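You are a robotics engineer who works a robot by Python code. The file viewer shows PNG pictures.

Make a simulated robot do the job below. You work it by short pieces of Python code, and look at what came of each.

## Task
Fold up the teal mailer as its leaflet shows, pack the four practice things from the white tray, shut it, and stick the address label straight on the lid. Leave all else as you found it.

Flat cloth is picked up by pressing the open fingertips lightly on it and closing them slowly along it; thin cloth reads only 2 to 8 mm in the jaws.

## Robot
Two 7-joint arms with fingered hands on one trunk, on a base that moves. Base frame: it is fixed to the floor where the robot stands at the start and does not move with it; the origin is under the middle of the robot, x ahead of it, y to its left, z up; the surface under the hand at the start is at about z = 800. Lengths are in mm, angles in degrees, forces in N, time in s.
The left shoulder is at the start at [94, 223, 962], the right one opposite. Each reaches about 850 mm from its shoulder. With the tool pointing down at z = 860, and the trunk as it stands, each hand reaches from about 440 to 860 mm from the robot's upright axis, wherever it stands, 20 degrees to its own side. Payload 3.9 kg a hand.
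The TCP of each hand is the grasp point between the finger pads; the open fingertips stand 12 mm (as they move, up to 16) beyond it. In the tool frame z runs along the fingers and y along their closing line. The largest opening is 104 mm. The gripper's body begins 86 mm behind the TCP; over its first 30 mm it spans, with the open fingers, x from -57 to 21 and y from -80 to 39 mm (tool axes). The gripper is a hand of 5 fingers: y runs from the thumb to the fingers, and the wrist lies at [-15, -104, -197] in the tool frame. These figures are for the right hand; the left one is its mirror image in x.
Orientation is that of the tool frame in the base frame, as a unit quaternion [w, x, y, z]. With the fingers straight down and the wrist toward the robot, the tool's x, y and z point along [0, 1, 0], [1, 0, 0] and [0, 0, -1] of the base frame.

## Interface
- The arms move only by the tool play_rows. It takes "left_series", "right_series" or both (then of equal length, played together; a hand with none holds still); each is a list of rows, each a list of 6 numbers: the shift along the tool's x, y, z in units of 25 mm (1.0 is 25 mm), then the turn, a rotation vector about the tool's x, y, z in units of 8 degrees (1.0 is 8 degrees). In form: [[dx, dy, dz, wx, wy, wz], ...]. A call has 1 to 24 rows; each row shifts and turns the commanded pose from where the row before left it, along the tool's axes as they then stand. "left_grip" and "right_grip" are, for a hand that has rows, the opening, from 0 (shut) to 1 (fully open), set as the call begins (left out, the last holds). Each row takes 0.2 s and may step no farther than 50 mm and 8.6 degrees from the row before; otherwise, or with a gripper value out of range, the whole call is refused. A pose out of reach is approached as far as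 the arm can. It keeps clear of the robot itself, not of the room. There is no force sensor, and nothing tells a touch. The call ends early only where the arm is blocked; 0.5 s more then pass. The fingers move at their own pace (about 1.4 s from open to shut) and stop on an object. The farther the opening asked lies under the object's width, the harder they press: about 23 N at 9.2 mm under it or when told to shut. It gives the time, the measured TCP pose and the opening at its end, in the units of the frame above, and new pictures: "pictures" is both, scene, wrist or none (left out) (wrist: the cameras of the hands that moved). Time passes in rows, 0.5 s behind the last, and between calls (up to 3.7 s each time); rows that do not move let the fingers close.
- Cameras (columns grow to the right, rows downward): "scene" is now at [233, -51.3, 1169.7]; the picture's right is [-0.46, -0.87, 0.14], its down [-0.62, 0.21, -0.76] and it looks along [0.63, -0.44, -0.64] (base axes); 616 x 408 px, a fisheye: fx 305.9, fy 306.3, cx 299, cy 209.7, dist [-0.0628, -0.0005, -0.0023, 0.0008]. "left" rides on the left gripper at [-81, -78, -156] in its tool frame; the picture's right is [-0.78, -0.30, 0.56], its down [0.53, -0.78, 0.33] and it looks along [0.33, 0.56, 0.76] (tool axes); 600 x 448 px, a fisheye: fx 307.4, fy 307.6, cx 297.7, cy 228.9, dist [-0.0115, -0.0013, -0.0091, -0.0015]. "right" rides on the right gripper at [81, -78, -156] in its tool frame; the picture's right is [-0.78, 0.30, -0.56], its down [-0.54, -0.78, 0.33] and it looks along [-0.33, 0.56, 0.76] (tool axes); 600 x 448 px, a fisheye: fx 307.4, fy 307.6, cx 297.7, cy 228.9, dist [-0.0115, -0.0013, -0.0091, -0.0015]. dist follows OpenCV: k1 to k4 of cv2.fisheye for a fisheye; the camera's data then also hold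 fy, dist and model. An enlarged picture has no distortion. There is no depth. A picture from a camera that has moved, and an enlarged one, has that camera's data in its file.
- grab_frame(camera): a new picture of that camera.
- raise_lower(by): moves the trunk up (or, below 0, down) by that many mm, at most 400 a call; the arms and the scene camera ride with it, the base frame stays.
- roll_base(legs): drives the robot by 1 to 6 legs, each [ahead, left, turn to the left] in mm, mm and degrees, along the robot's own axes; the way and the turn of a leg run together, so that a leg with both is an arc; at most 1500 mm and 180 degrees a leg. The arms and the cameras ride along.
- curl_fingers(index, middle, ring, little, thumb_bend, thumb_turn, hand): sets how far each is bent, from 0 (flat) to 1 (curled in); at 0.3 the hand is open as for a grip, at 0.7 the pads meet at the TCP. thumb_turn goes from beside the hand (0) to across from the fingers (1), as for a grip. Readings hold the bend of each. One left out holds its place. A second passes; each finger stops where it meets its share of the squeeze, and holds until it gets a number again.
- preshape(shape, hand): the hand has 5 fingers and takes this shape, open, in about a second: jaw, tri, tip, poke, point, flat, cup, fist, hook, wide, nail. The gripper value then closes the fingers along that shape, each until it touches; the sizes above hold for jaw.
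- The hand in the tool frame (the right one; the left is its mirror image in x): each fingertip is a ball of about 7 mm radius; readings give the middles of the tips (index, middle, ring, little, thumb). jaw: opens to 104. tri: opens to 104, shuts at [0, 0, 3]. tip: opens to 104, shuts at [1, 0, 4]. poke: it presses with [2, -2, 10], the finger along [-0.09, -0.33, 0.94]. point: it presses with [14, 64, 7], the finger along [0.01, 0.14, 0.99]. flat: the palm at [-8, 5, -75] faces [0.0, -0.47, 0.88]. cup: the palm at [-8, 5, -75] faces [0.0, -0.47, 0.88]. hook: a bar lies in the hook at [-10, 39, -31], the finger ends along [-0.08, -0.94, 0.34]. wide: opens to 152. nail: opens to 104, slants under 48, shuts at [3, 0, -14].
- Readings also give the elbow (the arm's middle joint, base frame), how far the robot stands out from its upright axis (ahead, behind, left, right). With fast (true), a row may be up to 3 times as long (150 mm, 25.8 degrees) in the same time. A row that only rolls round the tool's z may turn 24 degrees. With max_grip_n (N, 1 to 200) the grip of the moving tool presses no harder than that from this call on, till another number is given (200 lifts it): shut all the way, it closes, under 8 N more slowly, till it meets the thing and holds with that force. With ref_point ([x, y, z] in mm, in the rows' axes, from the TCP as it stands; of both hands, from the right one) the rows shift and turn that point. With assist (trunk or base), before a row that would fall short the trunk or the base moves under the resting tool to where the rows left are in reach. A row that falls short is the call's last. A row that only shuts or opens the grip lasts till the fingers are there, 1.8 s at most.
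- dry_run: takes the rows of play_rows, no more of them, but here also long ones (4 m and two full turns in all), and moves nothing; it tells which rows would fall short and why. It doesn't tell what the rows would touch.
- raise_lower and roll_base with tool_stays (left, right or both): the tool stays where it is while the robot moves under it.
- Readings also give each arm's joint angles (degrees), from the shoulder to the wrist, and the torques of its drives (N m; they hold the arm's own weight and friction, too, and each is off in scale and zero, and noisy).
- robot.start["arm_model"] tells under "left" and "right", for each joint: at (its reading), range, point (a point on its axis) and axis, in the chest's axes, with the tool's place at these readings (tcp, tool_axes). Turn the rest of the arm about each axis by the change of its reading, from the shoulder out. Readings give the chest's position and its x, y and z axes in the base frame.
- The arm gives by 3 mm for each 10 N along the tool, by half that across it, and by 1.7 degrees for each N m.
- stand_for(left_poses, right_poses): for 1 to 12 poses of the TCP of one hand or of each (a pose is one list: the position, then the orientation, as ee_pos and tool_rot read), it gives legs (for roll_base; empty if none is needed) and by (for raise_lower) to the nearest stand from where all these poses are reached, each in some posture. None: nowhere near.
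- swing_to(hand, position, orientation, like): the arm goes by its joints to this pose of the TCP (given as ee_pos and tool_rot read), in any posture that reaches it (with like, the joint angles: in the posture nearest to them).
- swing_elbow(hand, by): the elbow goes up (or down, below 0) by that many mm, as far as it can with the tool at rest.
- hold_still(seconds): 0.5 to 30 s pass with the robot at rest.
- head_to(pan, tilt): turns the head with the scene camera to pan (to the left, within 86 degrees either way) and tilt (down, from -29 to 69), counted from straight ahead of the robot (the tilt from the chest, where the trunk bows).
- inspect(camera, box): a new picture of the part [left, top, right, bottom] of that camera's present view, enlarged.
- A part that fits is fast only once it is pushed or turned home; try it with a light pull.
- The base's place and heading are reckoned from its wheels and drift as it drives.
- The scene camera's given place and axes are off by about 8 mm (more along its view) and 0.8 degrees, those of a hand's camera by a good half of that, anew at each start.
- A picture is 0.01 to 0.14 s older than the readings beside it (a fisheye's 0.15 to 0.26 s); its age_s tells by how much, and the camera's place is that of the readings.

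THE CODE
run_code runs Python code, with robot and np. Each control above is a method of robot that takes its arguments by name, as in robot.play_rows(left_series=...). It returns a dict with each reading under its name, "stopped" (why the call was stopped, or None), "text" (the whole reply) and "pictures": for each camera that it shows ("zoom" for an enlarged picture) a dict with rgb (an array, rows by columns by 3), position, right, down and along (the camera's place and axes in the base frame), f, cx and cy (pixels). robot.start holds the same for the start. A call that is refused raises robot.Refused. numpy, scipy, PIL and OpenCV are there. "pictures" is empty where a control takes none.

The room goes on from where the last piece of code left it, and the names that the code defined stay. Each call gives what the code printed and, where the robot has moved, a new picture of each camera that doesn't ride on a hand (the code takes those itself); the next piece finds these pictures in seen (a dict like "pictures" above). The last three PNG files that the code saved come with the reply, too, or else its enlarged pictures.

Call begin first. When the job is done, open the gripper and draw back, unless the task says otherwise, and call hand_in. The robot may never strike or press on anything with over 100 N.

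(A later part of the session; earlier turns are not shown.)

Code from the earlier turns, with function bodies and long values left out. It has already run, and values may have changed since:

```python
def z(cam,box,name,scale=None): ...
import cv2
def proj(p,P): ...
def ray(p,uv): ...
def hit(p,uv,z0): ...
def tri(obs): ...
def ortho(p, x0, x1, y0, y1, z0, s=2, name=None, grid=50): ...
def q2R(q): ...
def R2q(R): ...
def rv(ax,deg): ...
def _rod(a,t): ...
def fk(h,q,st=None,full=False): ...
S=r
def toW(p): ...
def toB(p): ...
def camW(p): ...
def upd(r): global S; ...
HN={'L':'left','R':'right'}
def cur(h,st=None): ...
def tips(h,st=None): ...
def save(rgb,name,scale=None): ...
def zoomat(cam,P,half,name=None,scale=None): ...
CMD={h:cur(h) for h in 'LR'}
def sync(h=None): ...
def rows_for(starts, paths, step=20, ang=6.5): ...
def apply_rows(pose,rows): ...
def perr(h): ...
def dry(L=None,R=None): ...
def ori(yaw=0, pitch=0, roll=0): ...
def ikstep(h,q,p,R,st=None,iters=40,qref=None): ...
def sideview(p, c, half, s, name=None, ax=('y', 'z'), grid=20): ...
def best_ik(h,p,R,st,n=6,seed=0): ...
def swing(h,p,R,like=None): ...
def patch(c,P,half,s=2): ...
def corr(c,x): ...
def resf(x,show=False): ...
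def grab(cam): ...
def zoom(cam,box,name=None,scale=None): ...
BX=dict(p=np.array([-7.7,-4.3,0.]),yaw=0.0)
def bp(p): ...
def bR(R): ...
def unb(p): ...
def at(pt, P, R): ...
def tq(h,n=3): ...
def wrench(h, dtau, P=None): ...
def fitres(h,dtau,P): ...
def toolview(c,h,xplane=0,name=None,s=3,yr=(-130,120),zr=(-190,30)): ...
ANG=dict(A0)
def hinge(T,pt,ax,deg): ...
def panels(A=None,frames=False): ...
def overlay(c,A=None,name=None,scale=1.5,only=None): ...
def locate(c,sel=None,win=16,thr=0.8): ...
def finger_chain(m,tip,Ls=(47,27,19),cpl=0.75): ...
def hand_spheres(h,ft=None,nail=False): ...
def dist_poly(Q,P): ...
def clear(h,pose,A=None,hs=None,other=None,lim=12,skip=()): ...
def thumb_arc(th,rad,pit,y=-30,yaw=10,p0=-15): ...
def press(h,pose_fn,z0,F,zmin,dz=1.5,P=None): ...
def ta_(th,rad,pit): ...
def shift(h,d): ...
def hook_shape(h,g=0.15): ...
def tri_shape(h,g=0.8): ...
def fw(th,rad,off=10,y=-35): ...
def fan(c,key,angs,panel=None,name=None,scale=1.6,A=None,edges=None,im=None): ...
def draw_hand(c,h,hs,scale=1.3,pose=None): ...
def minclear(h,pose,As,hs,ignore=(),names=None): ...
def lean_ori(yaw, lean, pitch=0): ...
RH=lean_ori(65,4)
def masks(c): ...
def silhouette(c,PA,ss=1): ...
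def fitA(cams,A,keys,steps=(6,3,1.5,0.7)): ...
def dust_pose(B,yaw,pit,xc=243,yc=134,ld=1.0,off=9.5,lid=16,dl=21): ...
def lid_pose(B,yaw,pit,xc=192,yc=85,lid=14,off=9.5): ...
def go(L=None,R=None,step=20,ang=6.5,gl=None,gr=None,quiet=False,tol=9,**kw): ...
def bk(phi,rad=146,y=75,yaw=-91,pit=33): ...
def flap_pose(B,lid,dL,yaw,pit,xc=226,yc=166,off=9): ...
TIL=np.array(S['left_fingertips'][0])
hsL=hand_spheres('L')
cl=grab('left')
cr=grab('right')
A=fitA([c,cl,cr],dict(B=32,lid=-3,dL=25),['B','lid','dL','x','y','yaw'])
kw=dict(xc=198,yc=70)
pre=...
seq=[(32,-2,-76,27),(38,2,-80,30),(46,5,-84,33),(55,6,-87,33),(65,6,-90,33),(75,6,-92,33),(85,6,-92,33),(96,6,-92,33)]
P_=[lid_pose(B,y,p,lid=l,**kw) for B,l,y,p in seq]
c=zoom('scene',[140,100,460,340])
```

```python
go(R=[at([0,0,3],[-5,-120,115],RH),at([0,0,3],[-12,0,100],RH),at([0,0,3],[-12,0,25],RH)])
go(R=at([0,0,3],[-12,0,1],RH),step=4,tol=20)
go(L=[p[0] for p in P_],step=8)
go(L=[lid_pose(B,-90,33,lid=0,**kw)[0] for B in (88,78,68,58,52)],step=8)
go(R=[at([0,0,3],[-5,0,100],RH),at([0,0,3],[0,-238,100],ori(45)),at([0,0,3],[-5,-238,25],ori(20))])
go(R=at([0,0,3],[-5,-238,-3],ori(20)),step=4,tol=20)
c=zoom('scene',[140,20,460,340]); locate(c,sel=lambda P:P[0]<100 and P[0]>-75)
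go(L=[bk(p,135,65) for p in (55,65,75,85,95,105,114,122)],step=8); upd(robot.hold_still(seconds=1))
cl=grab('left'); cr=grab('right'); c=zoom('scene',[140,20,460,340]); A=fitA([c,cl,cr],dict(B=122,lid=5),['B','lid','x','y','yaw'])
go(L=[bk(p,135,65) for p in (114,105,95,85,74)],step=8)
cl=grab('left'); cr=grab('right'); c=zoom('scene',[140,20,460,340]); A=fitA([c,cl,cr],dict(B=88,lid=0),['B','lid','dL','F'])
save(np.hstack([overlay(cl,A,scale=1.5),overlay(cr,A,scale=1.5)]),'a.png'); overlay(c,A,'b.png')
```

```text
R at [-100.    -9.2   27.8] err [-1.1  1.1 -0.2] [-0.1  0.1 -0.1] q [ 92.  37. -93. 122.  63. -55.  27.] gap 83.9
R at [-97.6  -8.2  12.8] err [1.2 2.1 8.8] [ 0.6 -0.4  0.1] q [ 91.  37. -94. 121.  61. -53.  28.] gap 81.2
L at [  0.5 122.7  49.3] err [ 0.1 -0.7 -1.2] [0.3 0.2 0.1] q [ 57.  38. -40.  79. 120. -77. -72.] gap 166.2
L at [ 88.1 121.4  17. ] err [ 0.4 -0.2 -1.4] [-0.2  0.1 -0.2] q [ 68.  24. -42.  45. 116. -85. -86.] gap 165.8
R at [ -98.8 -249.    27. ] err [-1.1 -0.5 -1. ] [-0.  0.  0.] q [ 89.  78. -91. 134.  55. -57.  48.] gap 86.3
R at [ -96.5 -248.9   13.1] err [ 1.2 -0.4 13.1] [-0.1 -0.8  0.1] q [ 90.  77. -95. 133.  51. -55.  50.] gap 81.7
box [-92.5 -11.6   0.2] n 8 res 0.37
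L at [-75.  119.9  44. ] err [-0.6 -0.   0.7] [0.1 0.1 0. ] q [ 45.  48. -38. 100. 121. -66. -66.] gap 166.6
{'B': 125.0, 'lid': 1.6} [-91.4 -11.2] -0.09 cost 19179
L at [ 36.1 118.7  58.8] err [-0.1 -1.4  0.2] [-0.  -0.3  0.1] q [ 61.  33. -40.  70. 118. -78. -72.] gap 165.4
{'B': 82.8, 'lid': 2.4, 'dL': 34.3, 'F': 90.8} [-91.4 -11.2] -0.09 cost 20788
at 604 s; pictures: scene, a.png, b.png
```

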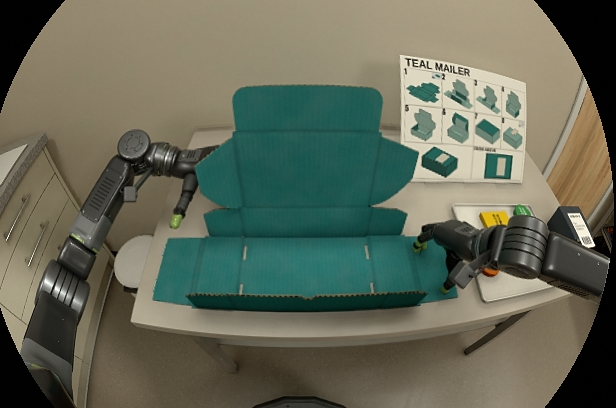

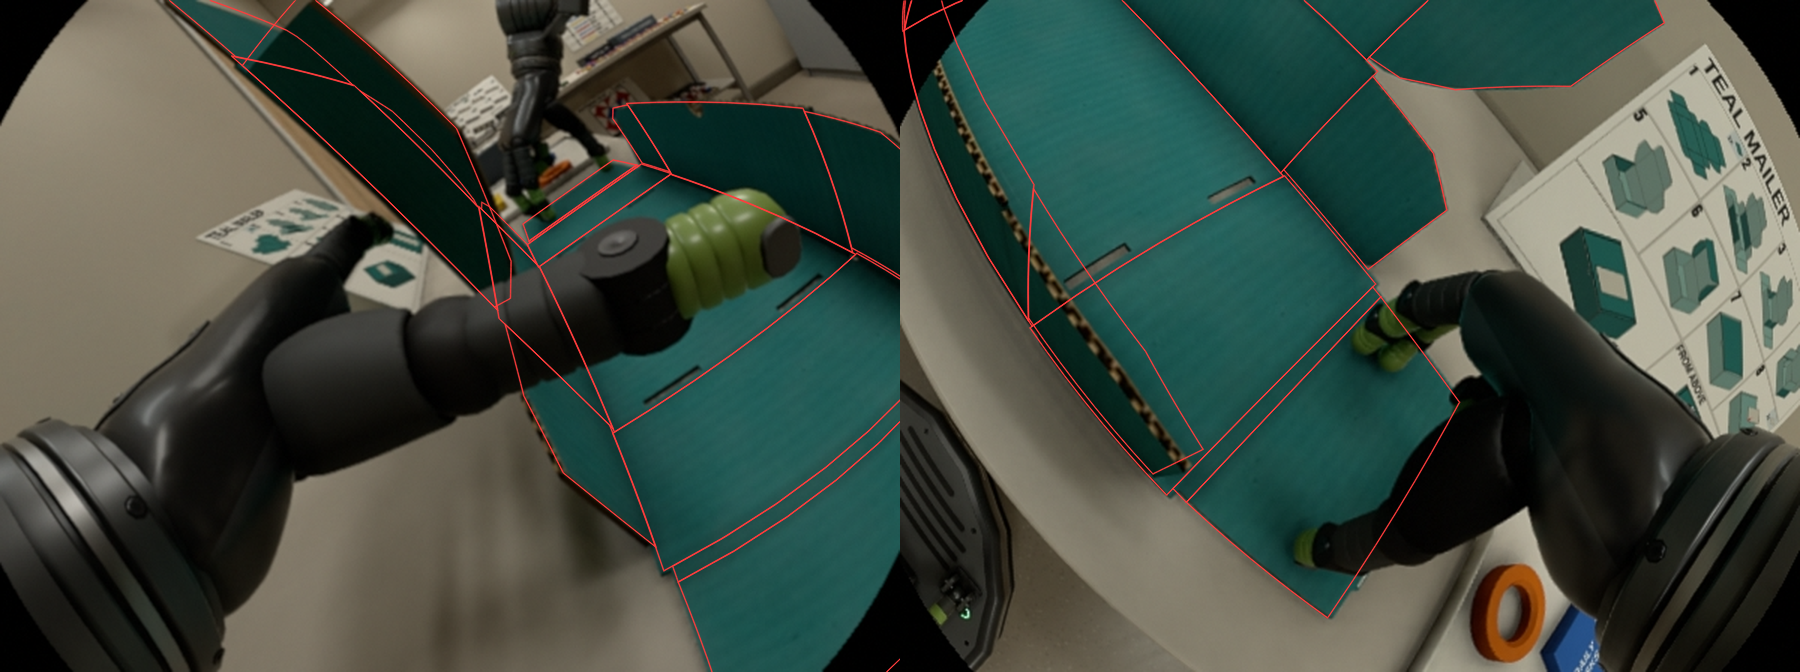

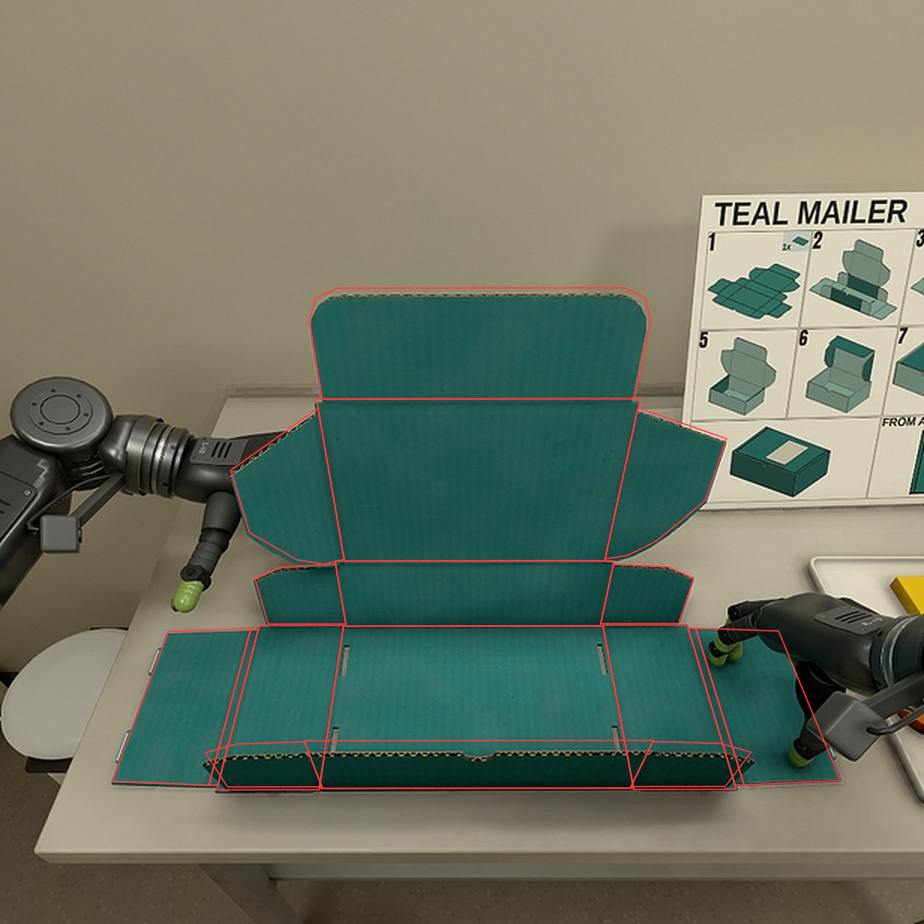

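```python
go(L=[bk(p,135,65) for p in (85,95,105,114,122,126)],step=8); upd(robot.hold_still(seconds=1))
go(L=[bk(p,135,65) for p in (118,105,95,85,74)],step=8)
cl=grab('left'); cr=grab('right'); c=zoom('scene',[140,20,460,340]); A=fitA([c,cl,cr],dict(B=88,lid=0),['B','lid','tuck','dL'])
save(np.hstack([overlay(cl,A,scale=1.5),overlay(cr,A,scale=1.5)]),'a.png'); overlay(c,A,'b.png')
```

```text
L at [-80.3 120.3  38.1] err [0.  0.1 0. ] [-0.1 -0.   0.2] q [ 44.  49. -37. 101. 120. -65. -66.] gap 166.4
L at [ 35.5 119.2  58.7] err [-0.7 -0.9  0.1] [-0.1 -0.2  0. ] q [ 62.  34. -41.  70. 119. -78. -72.] gap 165.7
{'B': 95.4, 'lid': -0.6, 'tuck': 8.3, 'dL': 36.5} [-91.4 -11.2] -0.09 cost 16125
at 613 s; pictures: scene, a.png, b.png
```

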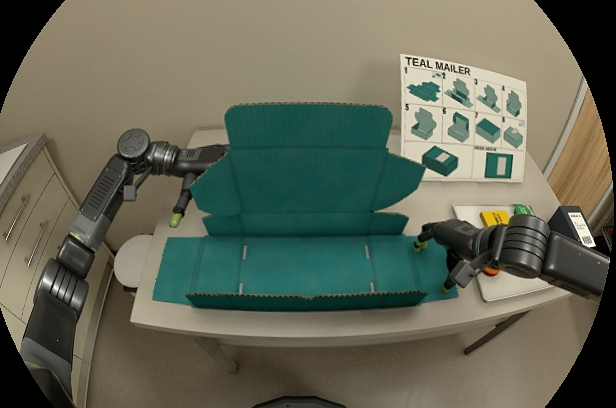

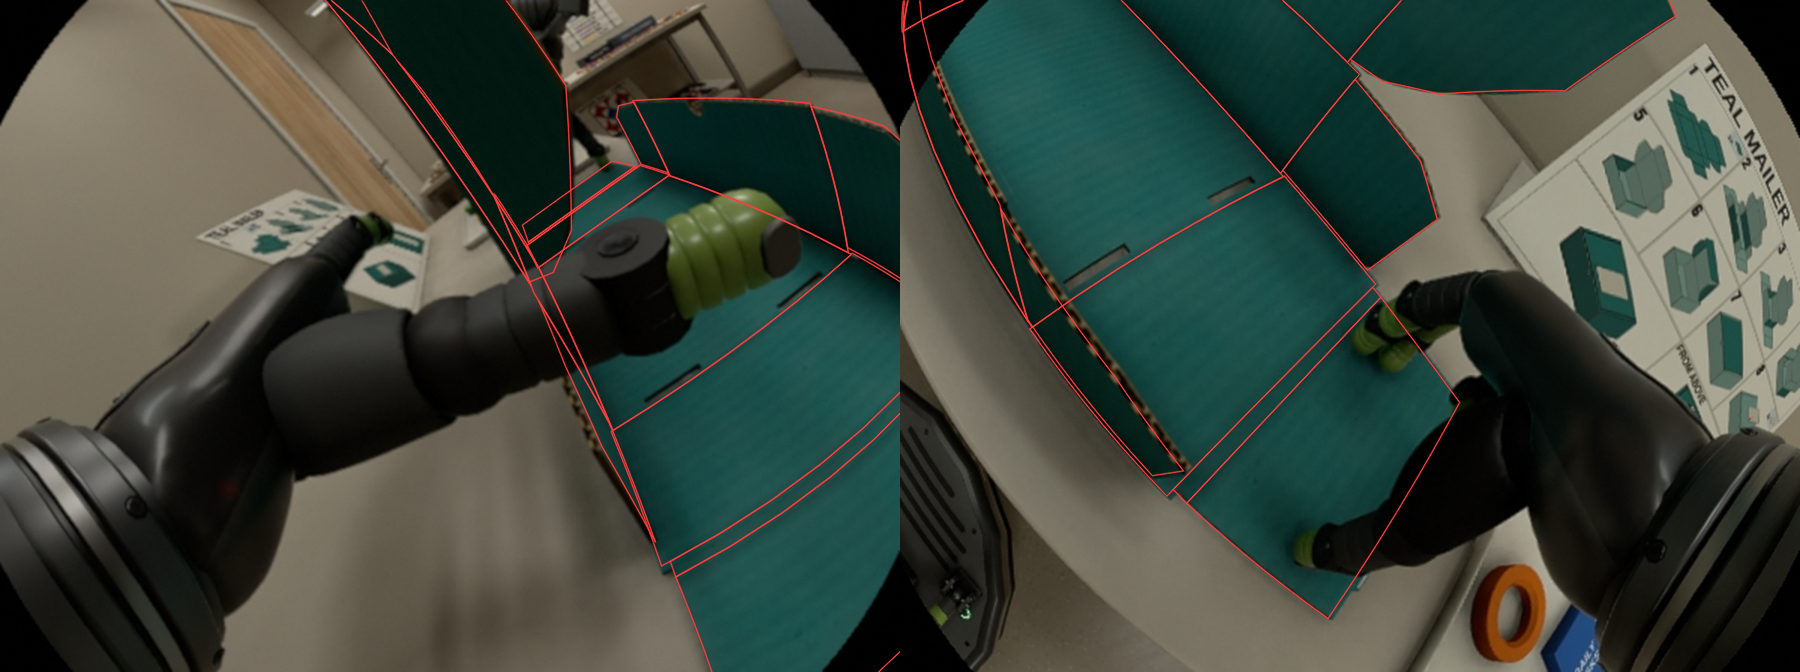

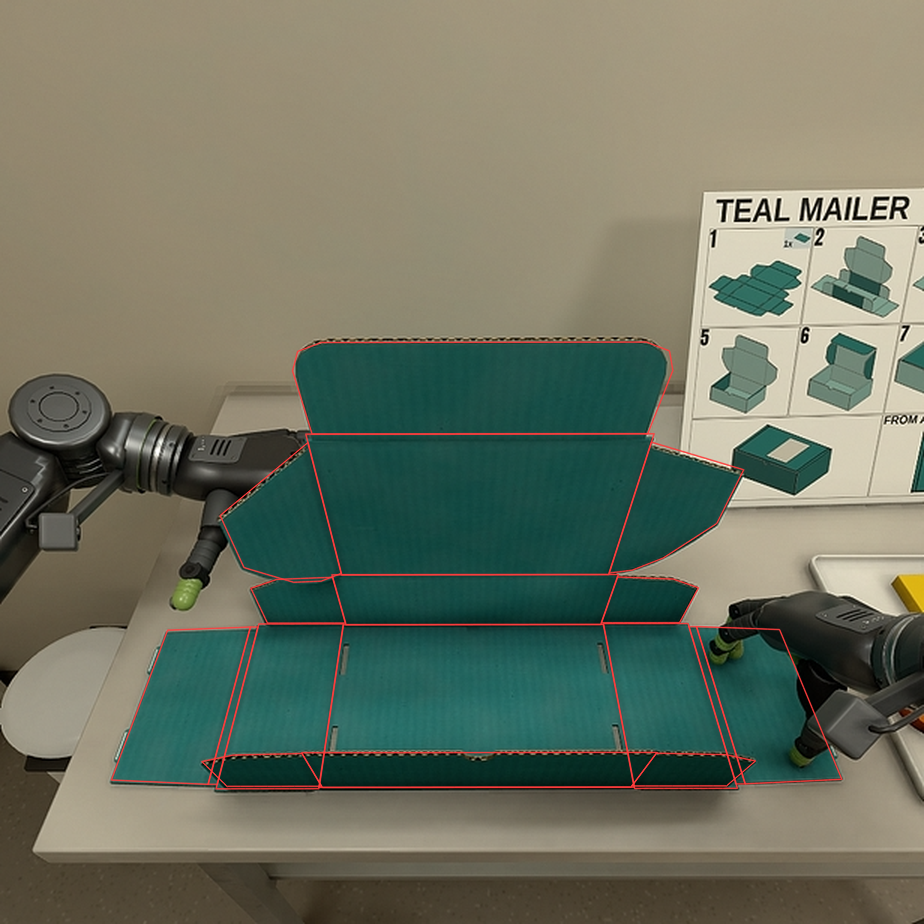

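```python
ANG.update(B=95,lid=0,dL=36,F=84,tuck=3)
go(L=[at(TIL,[115,215,140],ori(-88,33)),at(TIL,[60,240,200],ori(-75,20)),(bp([-70,150,170]),ori(-55,5))])
upd(robot.preshape(shape='poke',hand='left')); upd(robot.hold_still(seconds=2.5)); print(S['left_fingertips'])
PKL=np.array(S['left_fingertips'][0]); hsL=hand_spheres('L'); hsR=hand_spheres('R')
RP=ori(-50,8)
seq=[(78,100),(78,66),(90,66),(100,66),(110,66),(120,66),(131,66)]
for th,rad in seq[1::2]+seq[-1:]: print(th,clear('L',at(PKL,fw(th,rad,9,-70),RP),dict(F=th),hsL,(hsR,CMD['R']),lim=10))
print(dry(L=[at(PKL,fw(th,rad,9,-70),RP) for th,rad in seq]).split('\n')[0])
```

```text
L at [-161.6  140.6  168.9] err [-0.4  1.8 -1.1] [-0.4 -0.6  0.1] q [ 74.  61. -41. 138.  89. -77.  19.] gap 165.5
[[-5.4, -14.0, -3.0], [8.9, -3.0, -46.9], [24.9, -6.5, -54.5], [36.8, -9.0, -62.1], [-15.1, 10.3, -38.4]]
78 [(-7, 'index2', 'F'), (-7, 'index3', 'F')]
100 [(-5, 'index2', 'F'), (-5, 'index3', 'F')]
120 [(0, 'index2', 'F'), (0, 'index3', 'F')]
131 [(0, 'index3', 'F'), (3, 'index2', 'F')]
every row is in reach
at 622 s; pictures: scene
```

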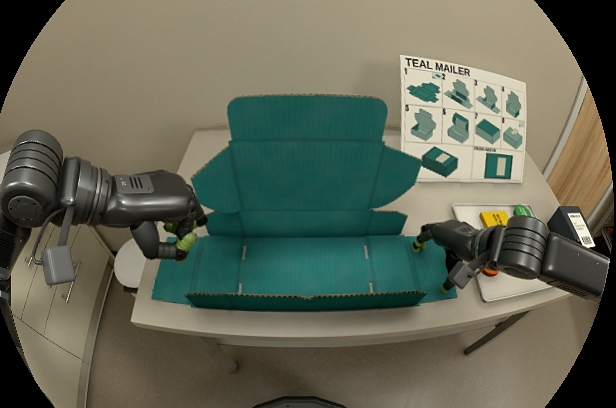

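```python
def shape(h,sh,wait=1.5,via=True):
    if via: upd(robot.preshape(shape='jaw',hand=HN[h])); upd(robot.hold_still(seconds=1.5))
    upd(robot.preshape(shape=sh,hand=HN[h])); upd(robot.hold_still(seconds=wait)); print(sh,S[HN[h]+'_fingertips'])
go(L=(bp([-40,190,190]),ori(-55,5)),quiet=True)
shape('L','poke')
PKL=np.array(S['left_fingertips'][0]); hsL=hand_spheres('L')
RP=ori(-50,18)
seq=[(72,100),(72,67),(90,67),(100,67),(110,67),(120,67),(130,67)]
for th,rad in seq[1::2]+seq[-1:]: print(th,clear('L',at(PKL,fw(th,rad,9,-70),RP),dict(F=th),hsL,(hsR,CMD['R']),lim=10))
print(dry(L=[at(PKL,[-80,20,140],RP)]+[at(PKL,fw(th,rad,9,-70),RP) for th,rad in seq]).split('\n')[0])
```

```text
poke [[-2.6, 0.2, 3.4], [9.2, -3.6, -46.9], [24.8, -6.9, -54.5], [36.6, -8.7, -62.1], [-5.7, -3.4, -41.5]]
72 [(-6, 'index3', 'F'), (-4, 'index2', 'F')]
100 [(0, 'index3', 'F'), (2, 'index2', 'F')]
120 [(0, 'index3', 'F'), (7, 'index2', 'F')]
130 [(0, 'index3', 'F'), (9, 'index2', 'F')]
left hand would fall short: row 1, 2 (row 1: joint 4 at its end (1 is at the shoulder); short by 50.0 mm and 4.0 degrees; another posture of the arm reaches the last pose; with assist the robot looks for a place from which the rows are in reach)
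at 629 s; pictures: scene
```

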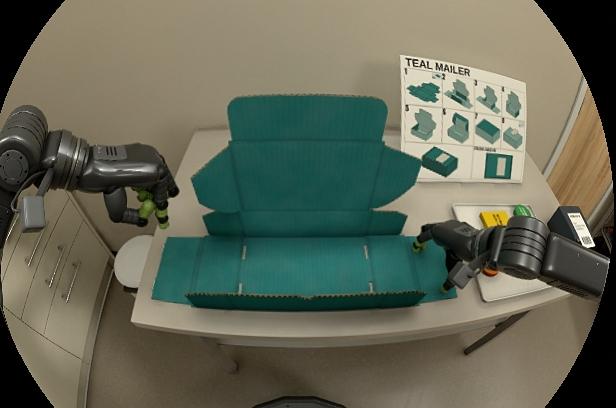

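```python
pre=[at(PKL,[-35,40,150],ori(-62,5)),at(PKL,[-60,-70,130],ori(-55,10))]
seq=[(74,100),(74,68),(90,67),(100,67),(110,67),(120,67),(130,67)]
path=pre+[at(PKL,fw(th,rad,9,-70),RP) for th,rad in seq]
t=dry(L=path).split('\n')[0]; print(t)
for po in pre: print(clear('L',po,None,hsL,(hsR,CMD['R']),lim=15))
if t.startswith('every'):
    go(L=path[:3]); go(L=path[3:],step=7); upd(robot.hold_still(seconds=1)); print(unb(tips('L')[0]),S['left_fingertips'][0])
    go(L=[at(PKL,fw(th,rad,9,-70),RP) for th,rad in ((120,68),(105,70),(92,73),(82,78),(80,105))],step=7)
    c=zoom('scene',[140,120,460,360]); locate(c,sel=lambda P:P[0]<100 and P[0]>-75)
    fan(zoom('scene',[220,230,380,350]),'F',[80,85,90,95,100],name='a.png')
    fan(grab('right'),'F',[80,85,90,95,100],name='b.png')
```

```text
every row is in reach
[]
[]
L at [-203.3  -77.4   97.9] err [ 0.3  1.  -0.4] [-0.2 -0.3  0.2] q [ 70.  18. -74. 142.  29. -88.  58.] gap 0.0
L at [-133.8  -78.3   62.5] err [-2.7  0.2  0.7] [-0.2 -0.1  0. ] q [ 69.  24. -74. 130.  30. -71.  49.] gap 0.0
[-39.7 -73.1  57.5] [-2.8, 2.8, 4.5]
L at [-195.3  -78.   105.5] err [-0.9  0.4 -1. ] [-0.1 -0.2  0.2] q [ 73.  18. -72. 141.  32. -87.  57.] gap 0.0
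box [-92.2  -9.3   0.1] n 5 res 0.53
at 641 s; pictures: scene, a.png, b.png
```

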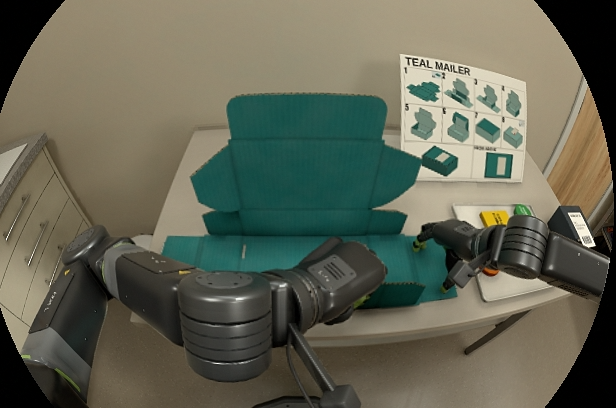

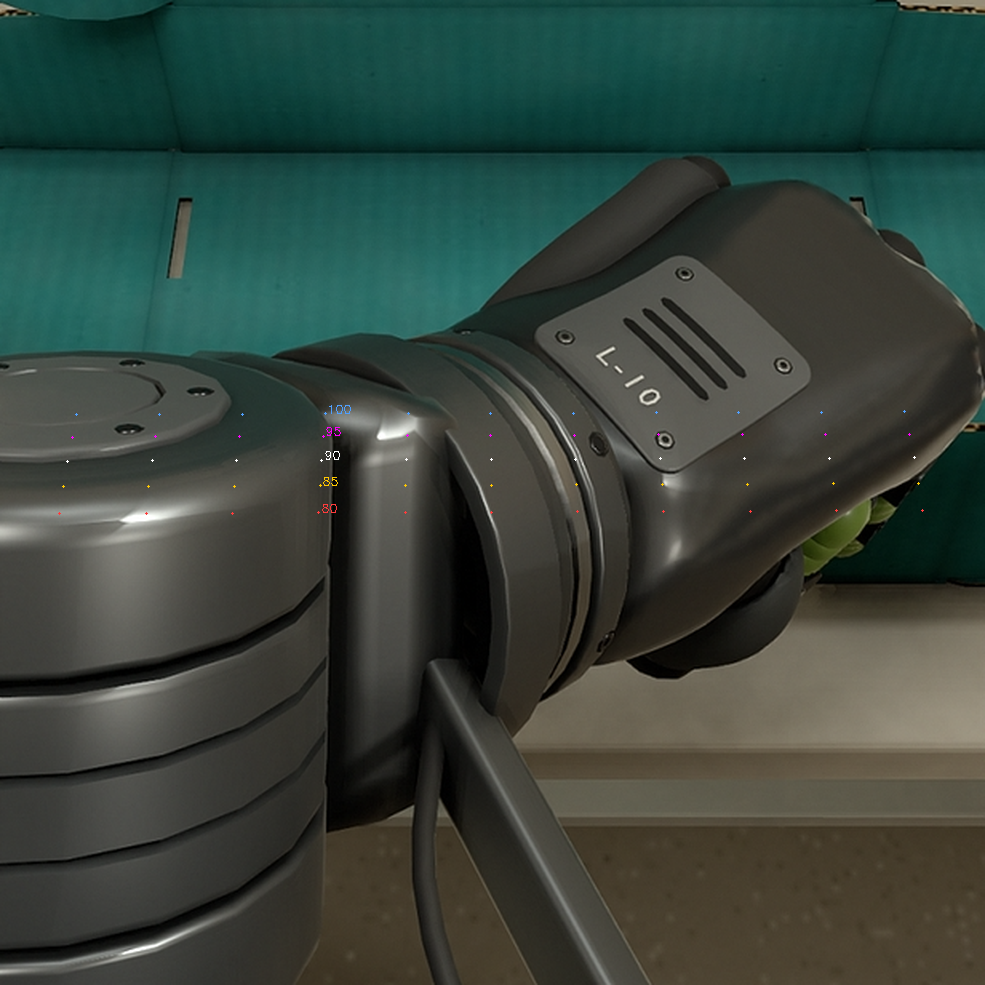

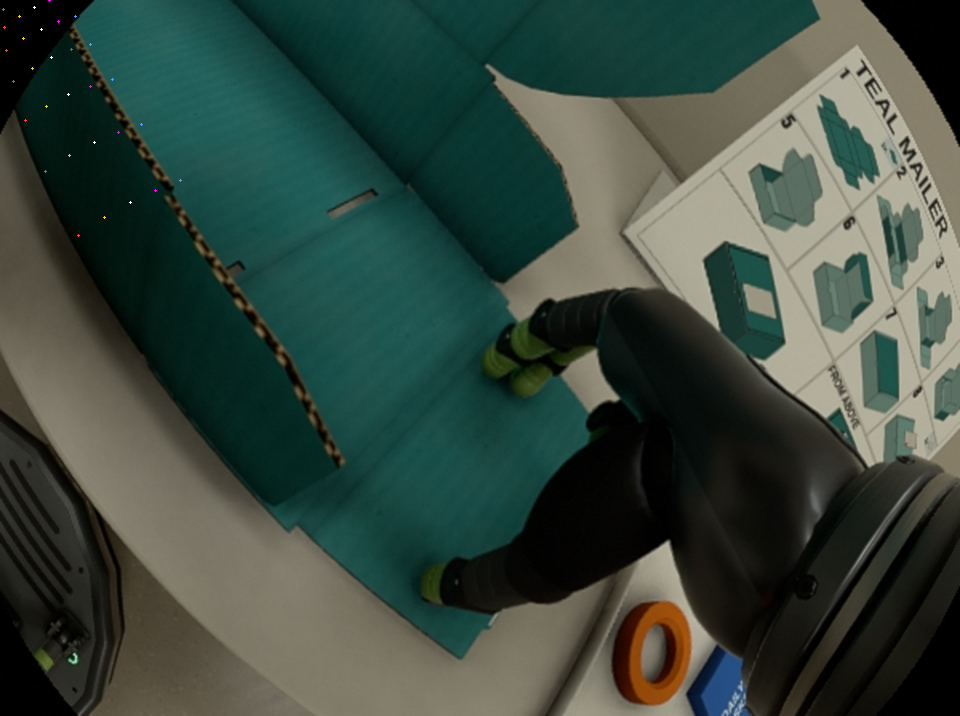

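```python
ANG.update(F=95,B=93)
go(L=[at(PKL,[-60,-70,130],ori(-55,10)),at(PKL,[-35,40,150],ori(-62,5)),at(PKL,[-40,200,150],ori(-80,5))])
def rod_shape(h):
    shape(h,'point',1.0,via=True); upd(robot.curl_fingers(index=0.0,hand=HN[h])); upd(robot.hold_still(seconds=0.8)); print(S[HN[h]+'_fingertips'])
    return np.array(S[HN[h]+'_fingertips'][0]),hand_spheres(h)
TIL,hsL=rod_shape('L')
def ear_pose(fb,side,e,yaw,pit=10,rad=54,zz=35,off=9):
    sx=-1 if fb=='F' else 1; sy=1 if side=='L' else -1; t=np.radians(e)
    u=np.array([-sx*np.sin(t),sy*np.cos(t),0]); n=np.array([sx*np.cos(t),sy*np.sin(t),0])
    P=np.array([sx*75.5,sy*118,zz])+rad*u+off*n
    return at(TIL if side=='L' else TIR,P,ori(-sy*yaw,pit)),{'e'+fb+side:e}
sF=[(-15,85),(10,85),(30,85),(50,88),(70,92),(90,96),(105,100),(120,100),(133,100)]
sB=[(-15,88),(10,88),(30,85),(50,80),(70,72),(90,65),(105,60),(120,56),(133,55)]
for fb,sq in(('F',sF),('B',sB)):
    for e,y in sq[::2]:
        po,A=ear_pose(fb,'L',e,y); A['eFL']=A.get('eFL',95); print(fb,e,clear('L',po,A,hsL,lim=12))
    print(dry(L=[ear_pose(fb,'L',e,y)[0] for e,y in sq]).split('\n')[0])
```

```text
L at [-129.7  191.   151.6] err [ 0.2 -0.6 -1.8] [-0.2  0.   0.1] q [ 69.  63. -40. 120. 109. -78. -26.] gap 0.0
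point [[-14.3, 62.6, -0.1], [10.5, -6.8, -57.2], [24.5, -10.7, -62.3], [36.4, -9.9, -66.9], [-18.2, 31.2, -26.7]]
[[-11.6, 96.0, -25.1], [10.5, -6.8, -57.2], [24.5, -10.7, -62.3], [36.4, -9.9, -66.9], [-18.2, 31.2, -26.7]]
F -15 [(-2, 'index2', 'eFL'), (0, 'index3', 'eFL'), (5, 'index1', 'eFL')]
F 30 [(2, 'index3', 'eFL'), (8, 'index2', 'eFL')]
F 70 [(1, 'index3', 'eFL'), (10, 'index2', 'eFL')]
F 105 [(0, 'index3', 'eFL'), (9, 'index2', 'eFL')]
F 133 [(-1, 'index3', 'eFL'), (7, 'index2', 'eFL')]
every row is in reach
B -15 [(-3, 'index2', 'eBL'), (-1, 'index3', 'eBL'), (5, 'index1', 'eBL')]
B 30 [(1, 'index3', 'eBL'), (6, 'index2', 'eBL')]
B 70 [(0, 'index3', 'eBL'), (9, 'index2', 'eBL')]
B 105 [(0, 'index3', 'eBL'), (10, 'index2', 'eBL'), (11, 'index2', 'eFL'), (11, 'index3', 'eFL')]
B 133 [(0, 'index3', 'eBL'), (9, 'index1', 'eFL'), (9, 'index2', 'eBL'), (9, 'index2', 'eFL')]
every row is in reach
at 653 s; pictures: scene
```

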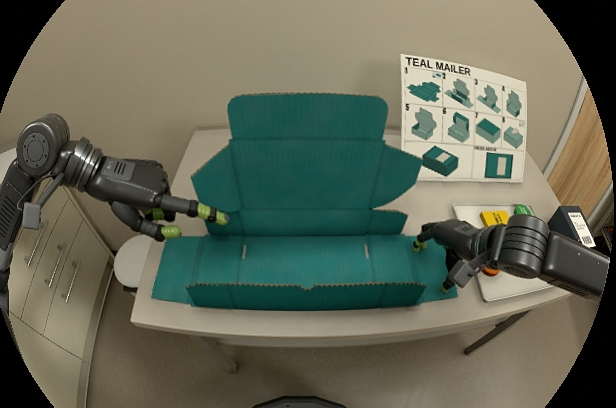

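```python
pre=[at(TIL,[-60,215,150],ori(-85,10)),at(TIL,[-98,225,70],ori(-88,10)),at(TIL,[-98,172,36],ori(-88,10))]
print(dry(L=pre).split('\n')[0])
go(L=pre); go(L=[ear_pose('F','L',e,y)[0] for e,y in sF[1:]],step=8); upd(robot.hold_still(seconds=1))
i1=zoom('scene',[170,190,330,350])['rgb']
go(L=[ear_pose('F','L',e,y)[0] for e,y in ((120,100),(105,100),(90,96),(70,92),(55,90))],step=8)
go(L=at(TIL,[-20,200,110],ori(-85,10)))
cl=grab('left'); c=zoom('scene',[170,190,330,350])
save(np.hstack([i1,fan(c,'eFL',[70,80,90,100,110],scale=1,edges=[3])]),'a.png',1.4); fan(cl,'eFL',[70,80,90,100,110],name='b.png',edges=[3])
```

```text
every row is in reach
L at [-182.2  251.9   -5.6] err [-0.1 -1.2 -0.2] [ 0.1 -0.3 -0.2] q [ 38.  82. -46. 120. 120. -56. -70.] gap 50.6
L at [-97.  164.9  -6.9] err [-1.8 -0.4 -0.5] [ 0.1 -0.3  0. ] q [ 56.  52. -52. 102. 108. -74. -64.] gap 46.9
L at [-116.2  236.2   -5.8] err [ 1.1 -1.   0.6] [ 0.  -0.3 -0.4] q [ 48.  67. -48. 107. 114. -67. -66.] gap 53.0
L at [-108.3  281.4   67.5] err [ 0.5 -0.2 -1.1] [-0.2 -0.1 -0.2] q [ 53.  74. -41. 106. 121. -73. -62.] gap 53.0
at 667 s; pictures: scene, a.png, b.png
```

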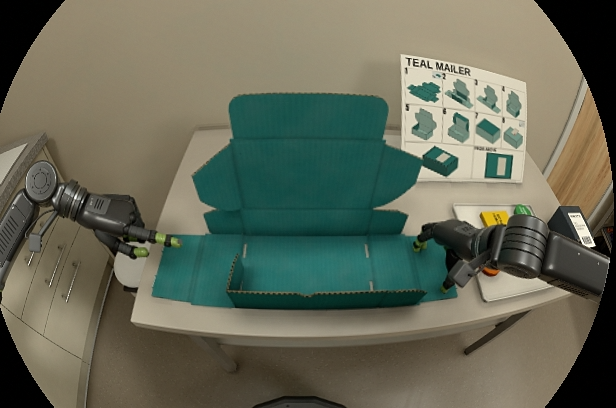

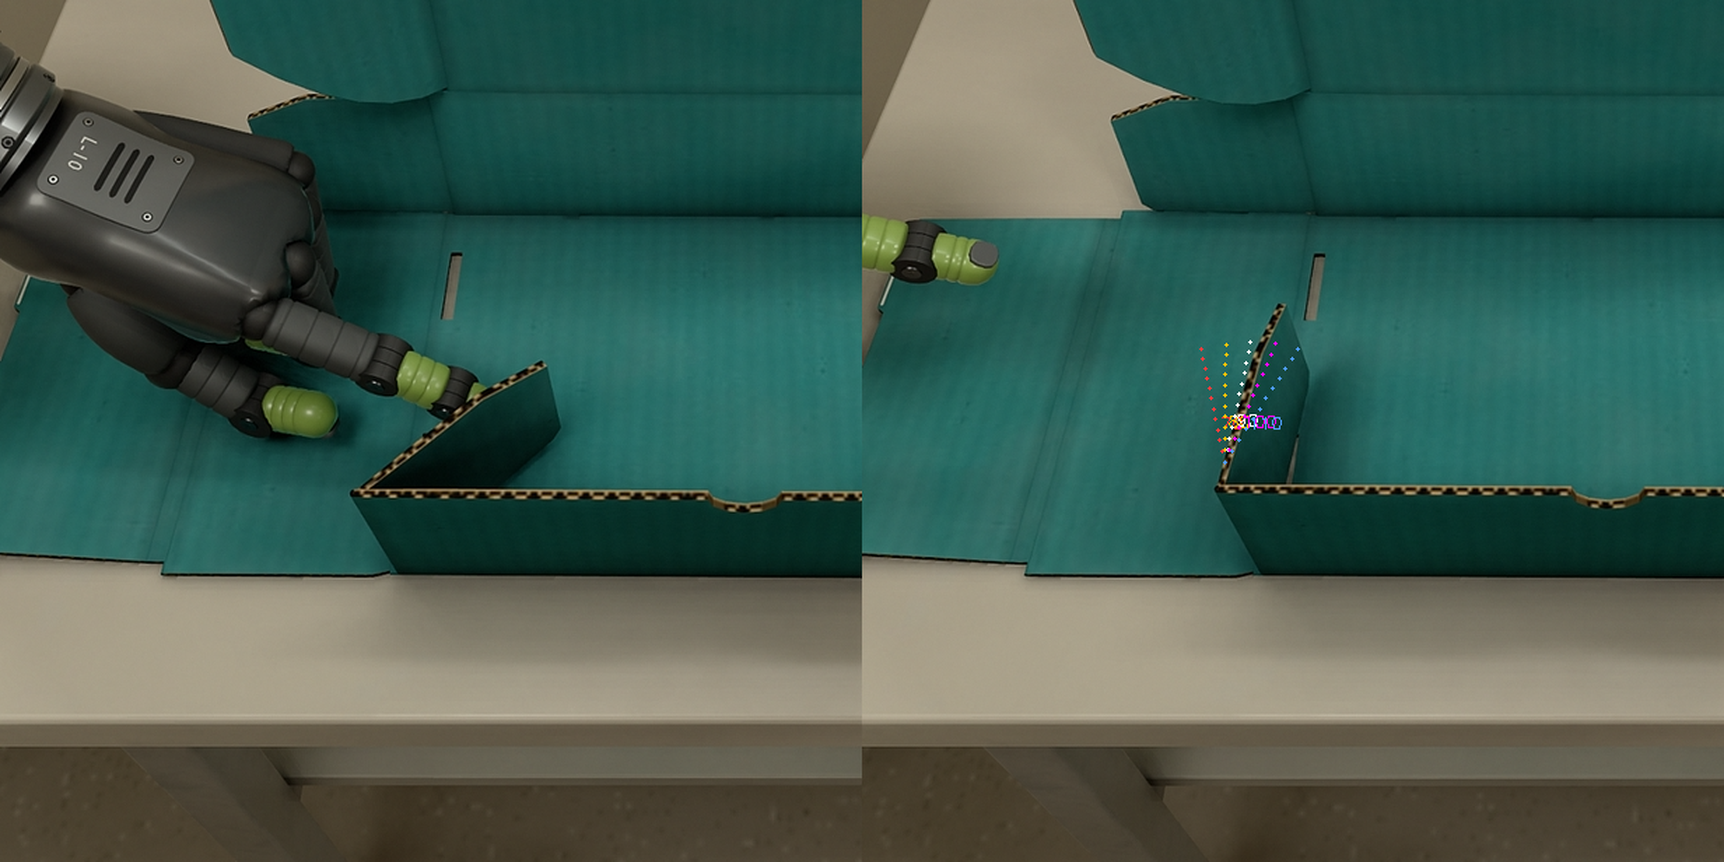

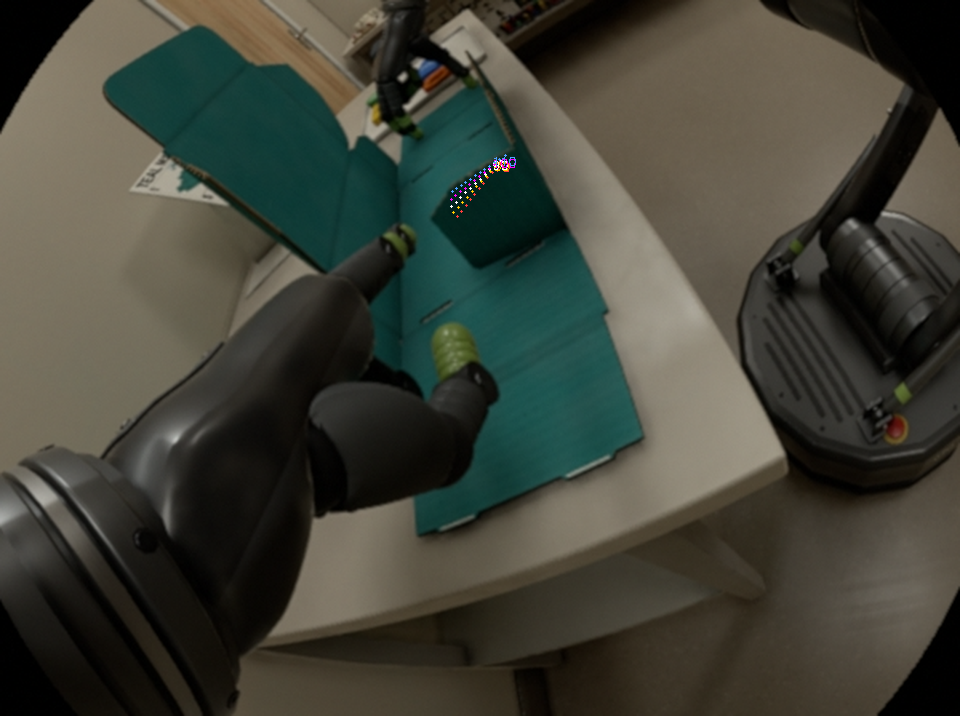

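```python
ANG.update(eFL=96,F=90,B=92)
pre=[at(TIL,[40,240,100],ori(-85,10)),at(TIL,[98,235,55],ori(-88,10)),at(TIL,[98,172,36],ori(-88,10))]
print(dry(L=pre).split('\n')[0]); print([clear('L',p,None,hsL,lim=10) for p in pre])
go(L=pre); go(L=[ear_pose('B','L',e,y)[0] for e,y in sB[1:]],step=8); upd(robot.hold_still(seconds=1))
i1=zoom('scene',[170,170,330,330])['rgb']
go(L=[ear_pose('B','L',e,y)[0] for e,y in ((120,56),(105,60),(90,65),(70,72),(55,78))],step=8)
go(L=[at(TIL,[20,200,70],ori(-80,10)),at(TIL,[-20,220,130],ori(-80,10))])
cl=grab('left'); c=zoom('scene',[170,170,330,330])
save(np.hstack([i1,fan(c,'eBL',[70,80,90,100,110],scale=1,edges=[3])]),'a.png',1.4); overlay(cl,dict(eBL=95),'b.png',1.6)
```

```text
every row is in reach
[[], [], []]
L at [ 14.1 251.9  -5.4] err [ 0.1 -1.5 -0. ] [ 0.1 -0.   0. ] q [ 63.  48. -49.  74. 109. -80. -73.] gap 53.0
L at [-104.8  158.6   -7.1] err [-0.  -0.4 -0.7] [-0.3 -0.1 -0.3] q [ 46.  65. -52. 127.  69. -46.  -2.] gap 54.7
L at [-62.9 237.6  -6.9] err [ 0.5 -0.1 -0.5] [-0.3 -0.2 -0.1] q [ 50.  63. -47. 102. 108. -63. -57.] gap 51.5
L at [-116.8  301.4   87.7] err [-0.  -0.1 -0.9] [ 0.  -0.2  0. ] q [ 50.  79. -38. 108. 124. -71. -60.] gap 52.4
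at 682 s; pictures: scene, a.png, b.png
```

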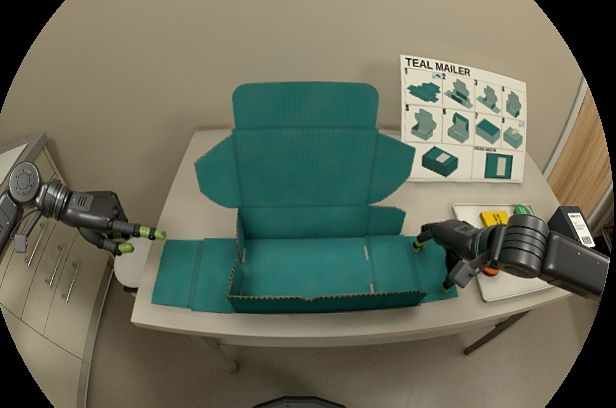

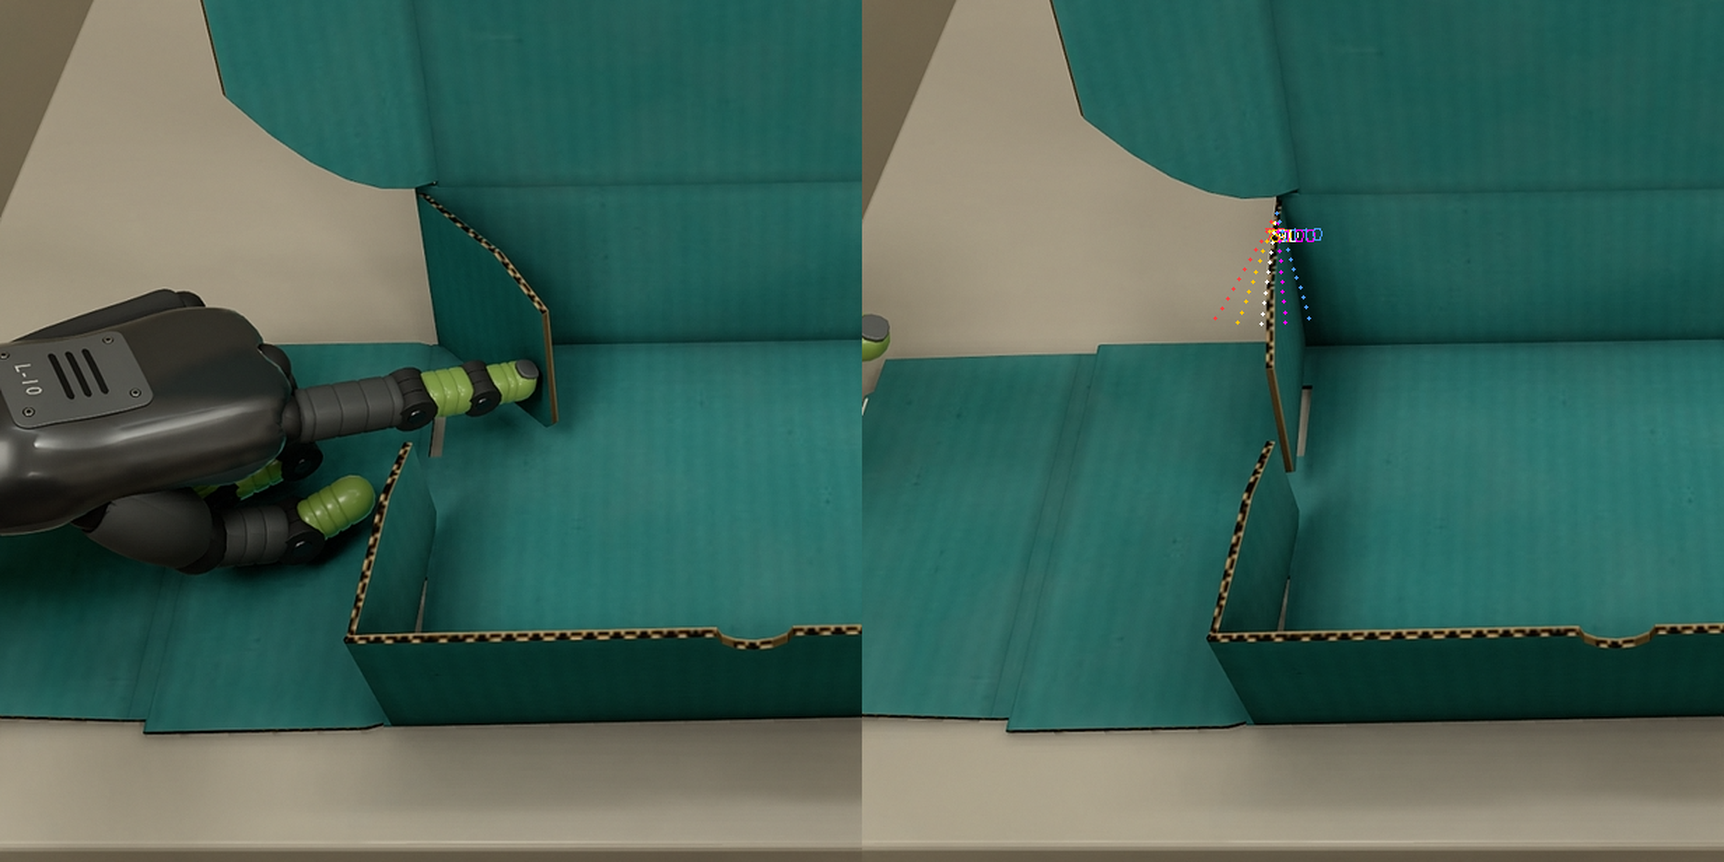

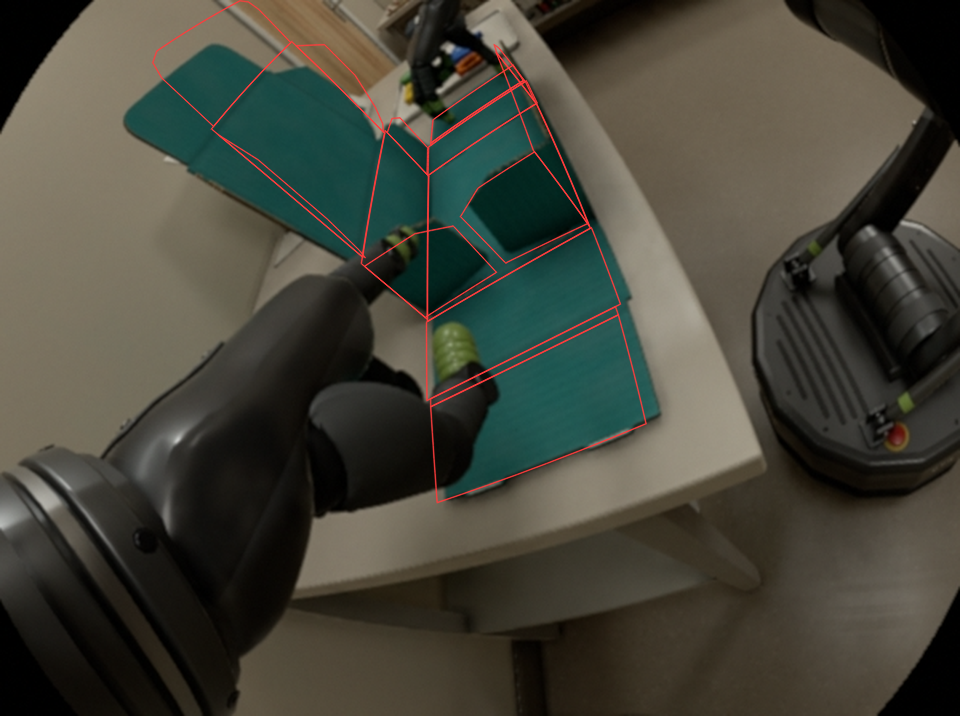

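```python
ANG.update(eBL=95,B=84)
go(L=(bp([10,245,130]),ori(-40,0)),R=[shift('R',[0,0,25]),(bp([0,-250,140]),ori(50,5))])
go(R=(bp([-20,-270,150]),ori(80,10)),quiet=True)
shape('L','tri',0.5); go(L=[CMD['L']]*3,gl=0.8,quiet=True); hsL=hand_spheres('L')
TIR,hsR=rod_shape('R')
c=zoom('scene',[140,40,460,360]); locate(c,sel=lambda P:P[0]<100 and P[0]>-75)
go(L=at([0,0,3],[-5,238,25],ori(-25)))
go(L=at([0,0,3],[-5,238,-1],ori(-25)),step=4,tol=20)
c=zoom('scene',[140,40,460,360]); cl=grab('left'); cr=grab('right')
A=fitA([c,cl,cr],{},['B','lid','tuck','dL','x','y','yaw'])
save(np.hstack([cv2.resize(overlay(cr,A,scale=1),(1237,924))[:,100:1000],overlay(c,A)]),'a.png')
```

```text
L at [-81.3 236.2 128.5] err [ 1.2  0.5 -1.5] [ 0.1 -0.1 -0.1] q [ 69.  69. -45. 124.  84. -74.  12.] gap 52.4
R at [ -92.6 -258.3  140.7] err [-0.8  1.   0.7] [ 0.2 -0.1  0. ] q [101.  82. -81. 122. 103. -58. -10.] gap 82.8
tri [[-7.4, 58.1, 2.8], [8.9, 59.9, 4.3], [25.0, -6.5, -55.5], [35.6, -9.0, -61.0], [0.3, -60.3, 1.5]]
point [[12.9, 59.3, 1.8], [-10.3, -6.9, -58.8], [-25.2, -9.9, -63.4], [-36.8, -9.7, -67.2], [17.7, 31.0, -26.6]]
[[9.9, 72.4, -3.1], [-10.3, -6.9, -58.8], [-25.2, -9.9, -63.4], [-36.8, -9.7, -67.2], [17.7, 31.0, -26.6]]
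box [-95.9  -9.2   1.1] n 6 res 0.33
L at [-105.4  228.6   27.9] err [-0.1 -0.  -0.1] [-0.1 -0.1 -0.2] q [ 54.  71. -51. 135.  56. -66.  38.] gap 82.1
L at [-103.2  227.1   13.8] err [ 2.  -1.5 11.8] [-0.  -0.6 -0.1] q [ 52.  71. -52. 134.  53. -64.  38.] gap 83.9
{'B': 81.0, 'lid': 0.4, 'tuck': 9.1, 'dL': 34.6} [-95.5  -9.6] 1.05 cost 12332
at 703 s; pictures: scene, a.png
```

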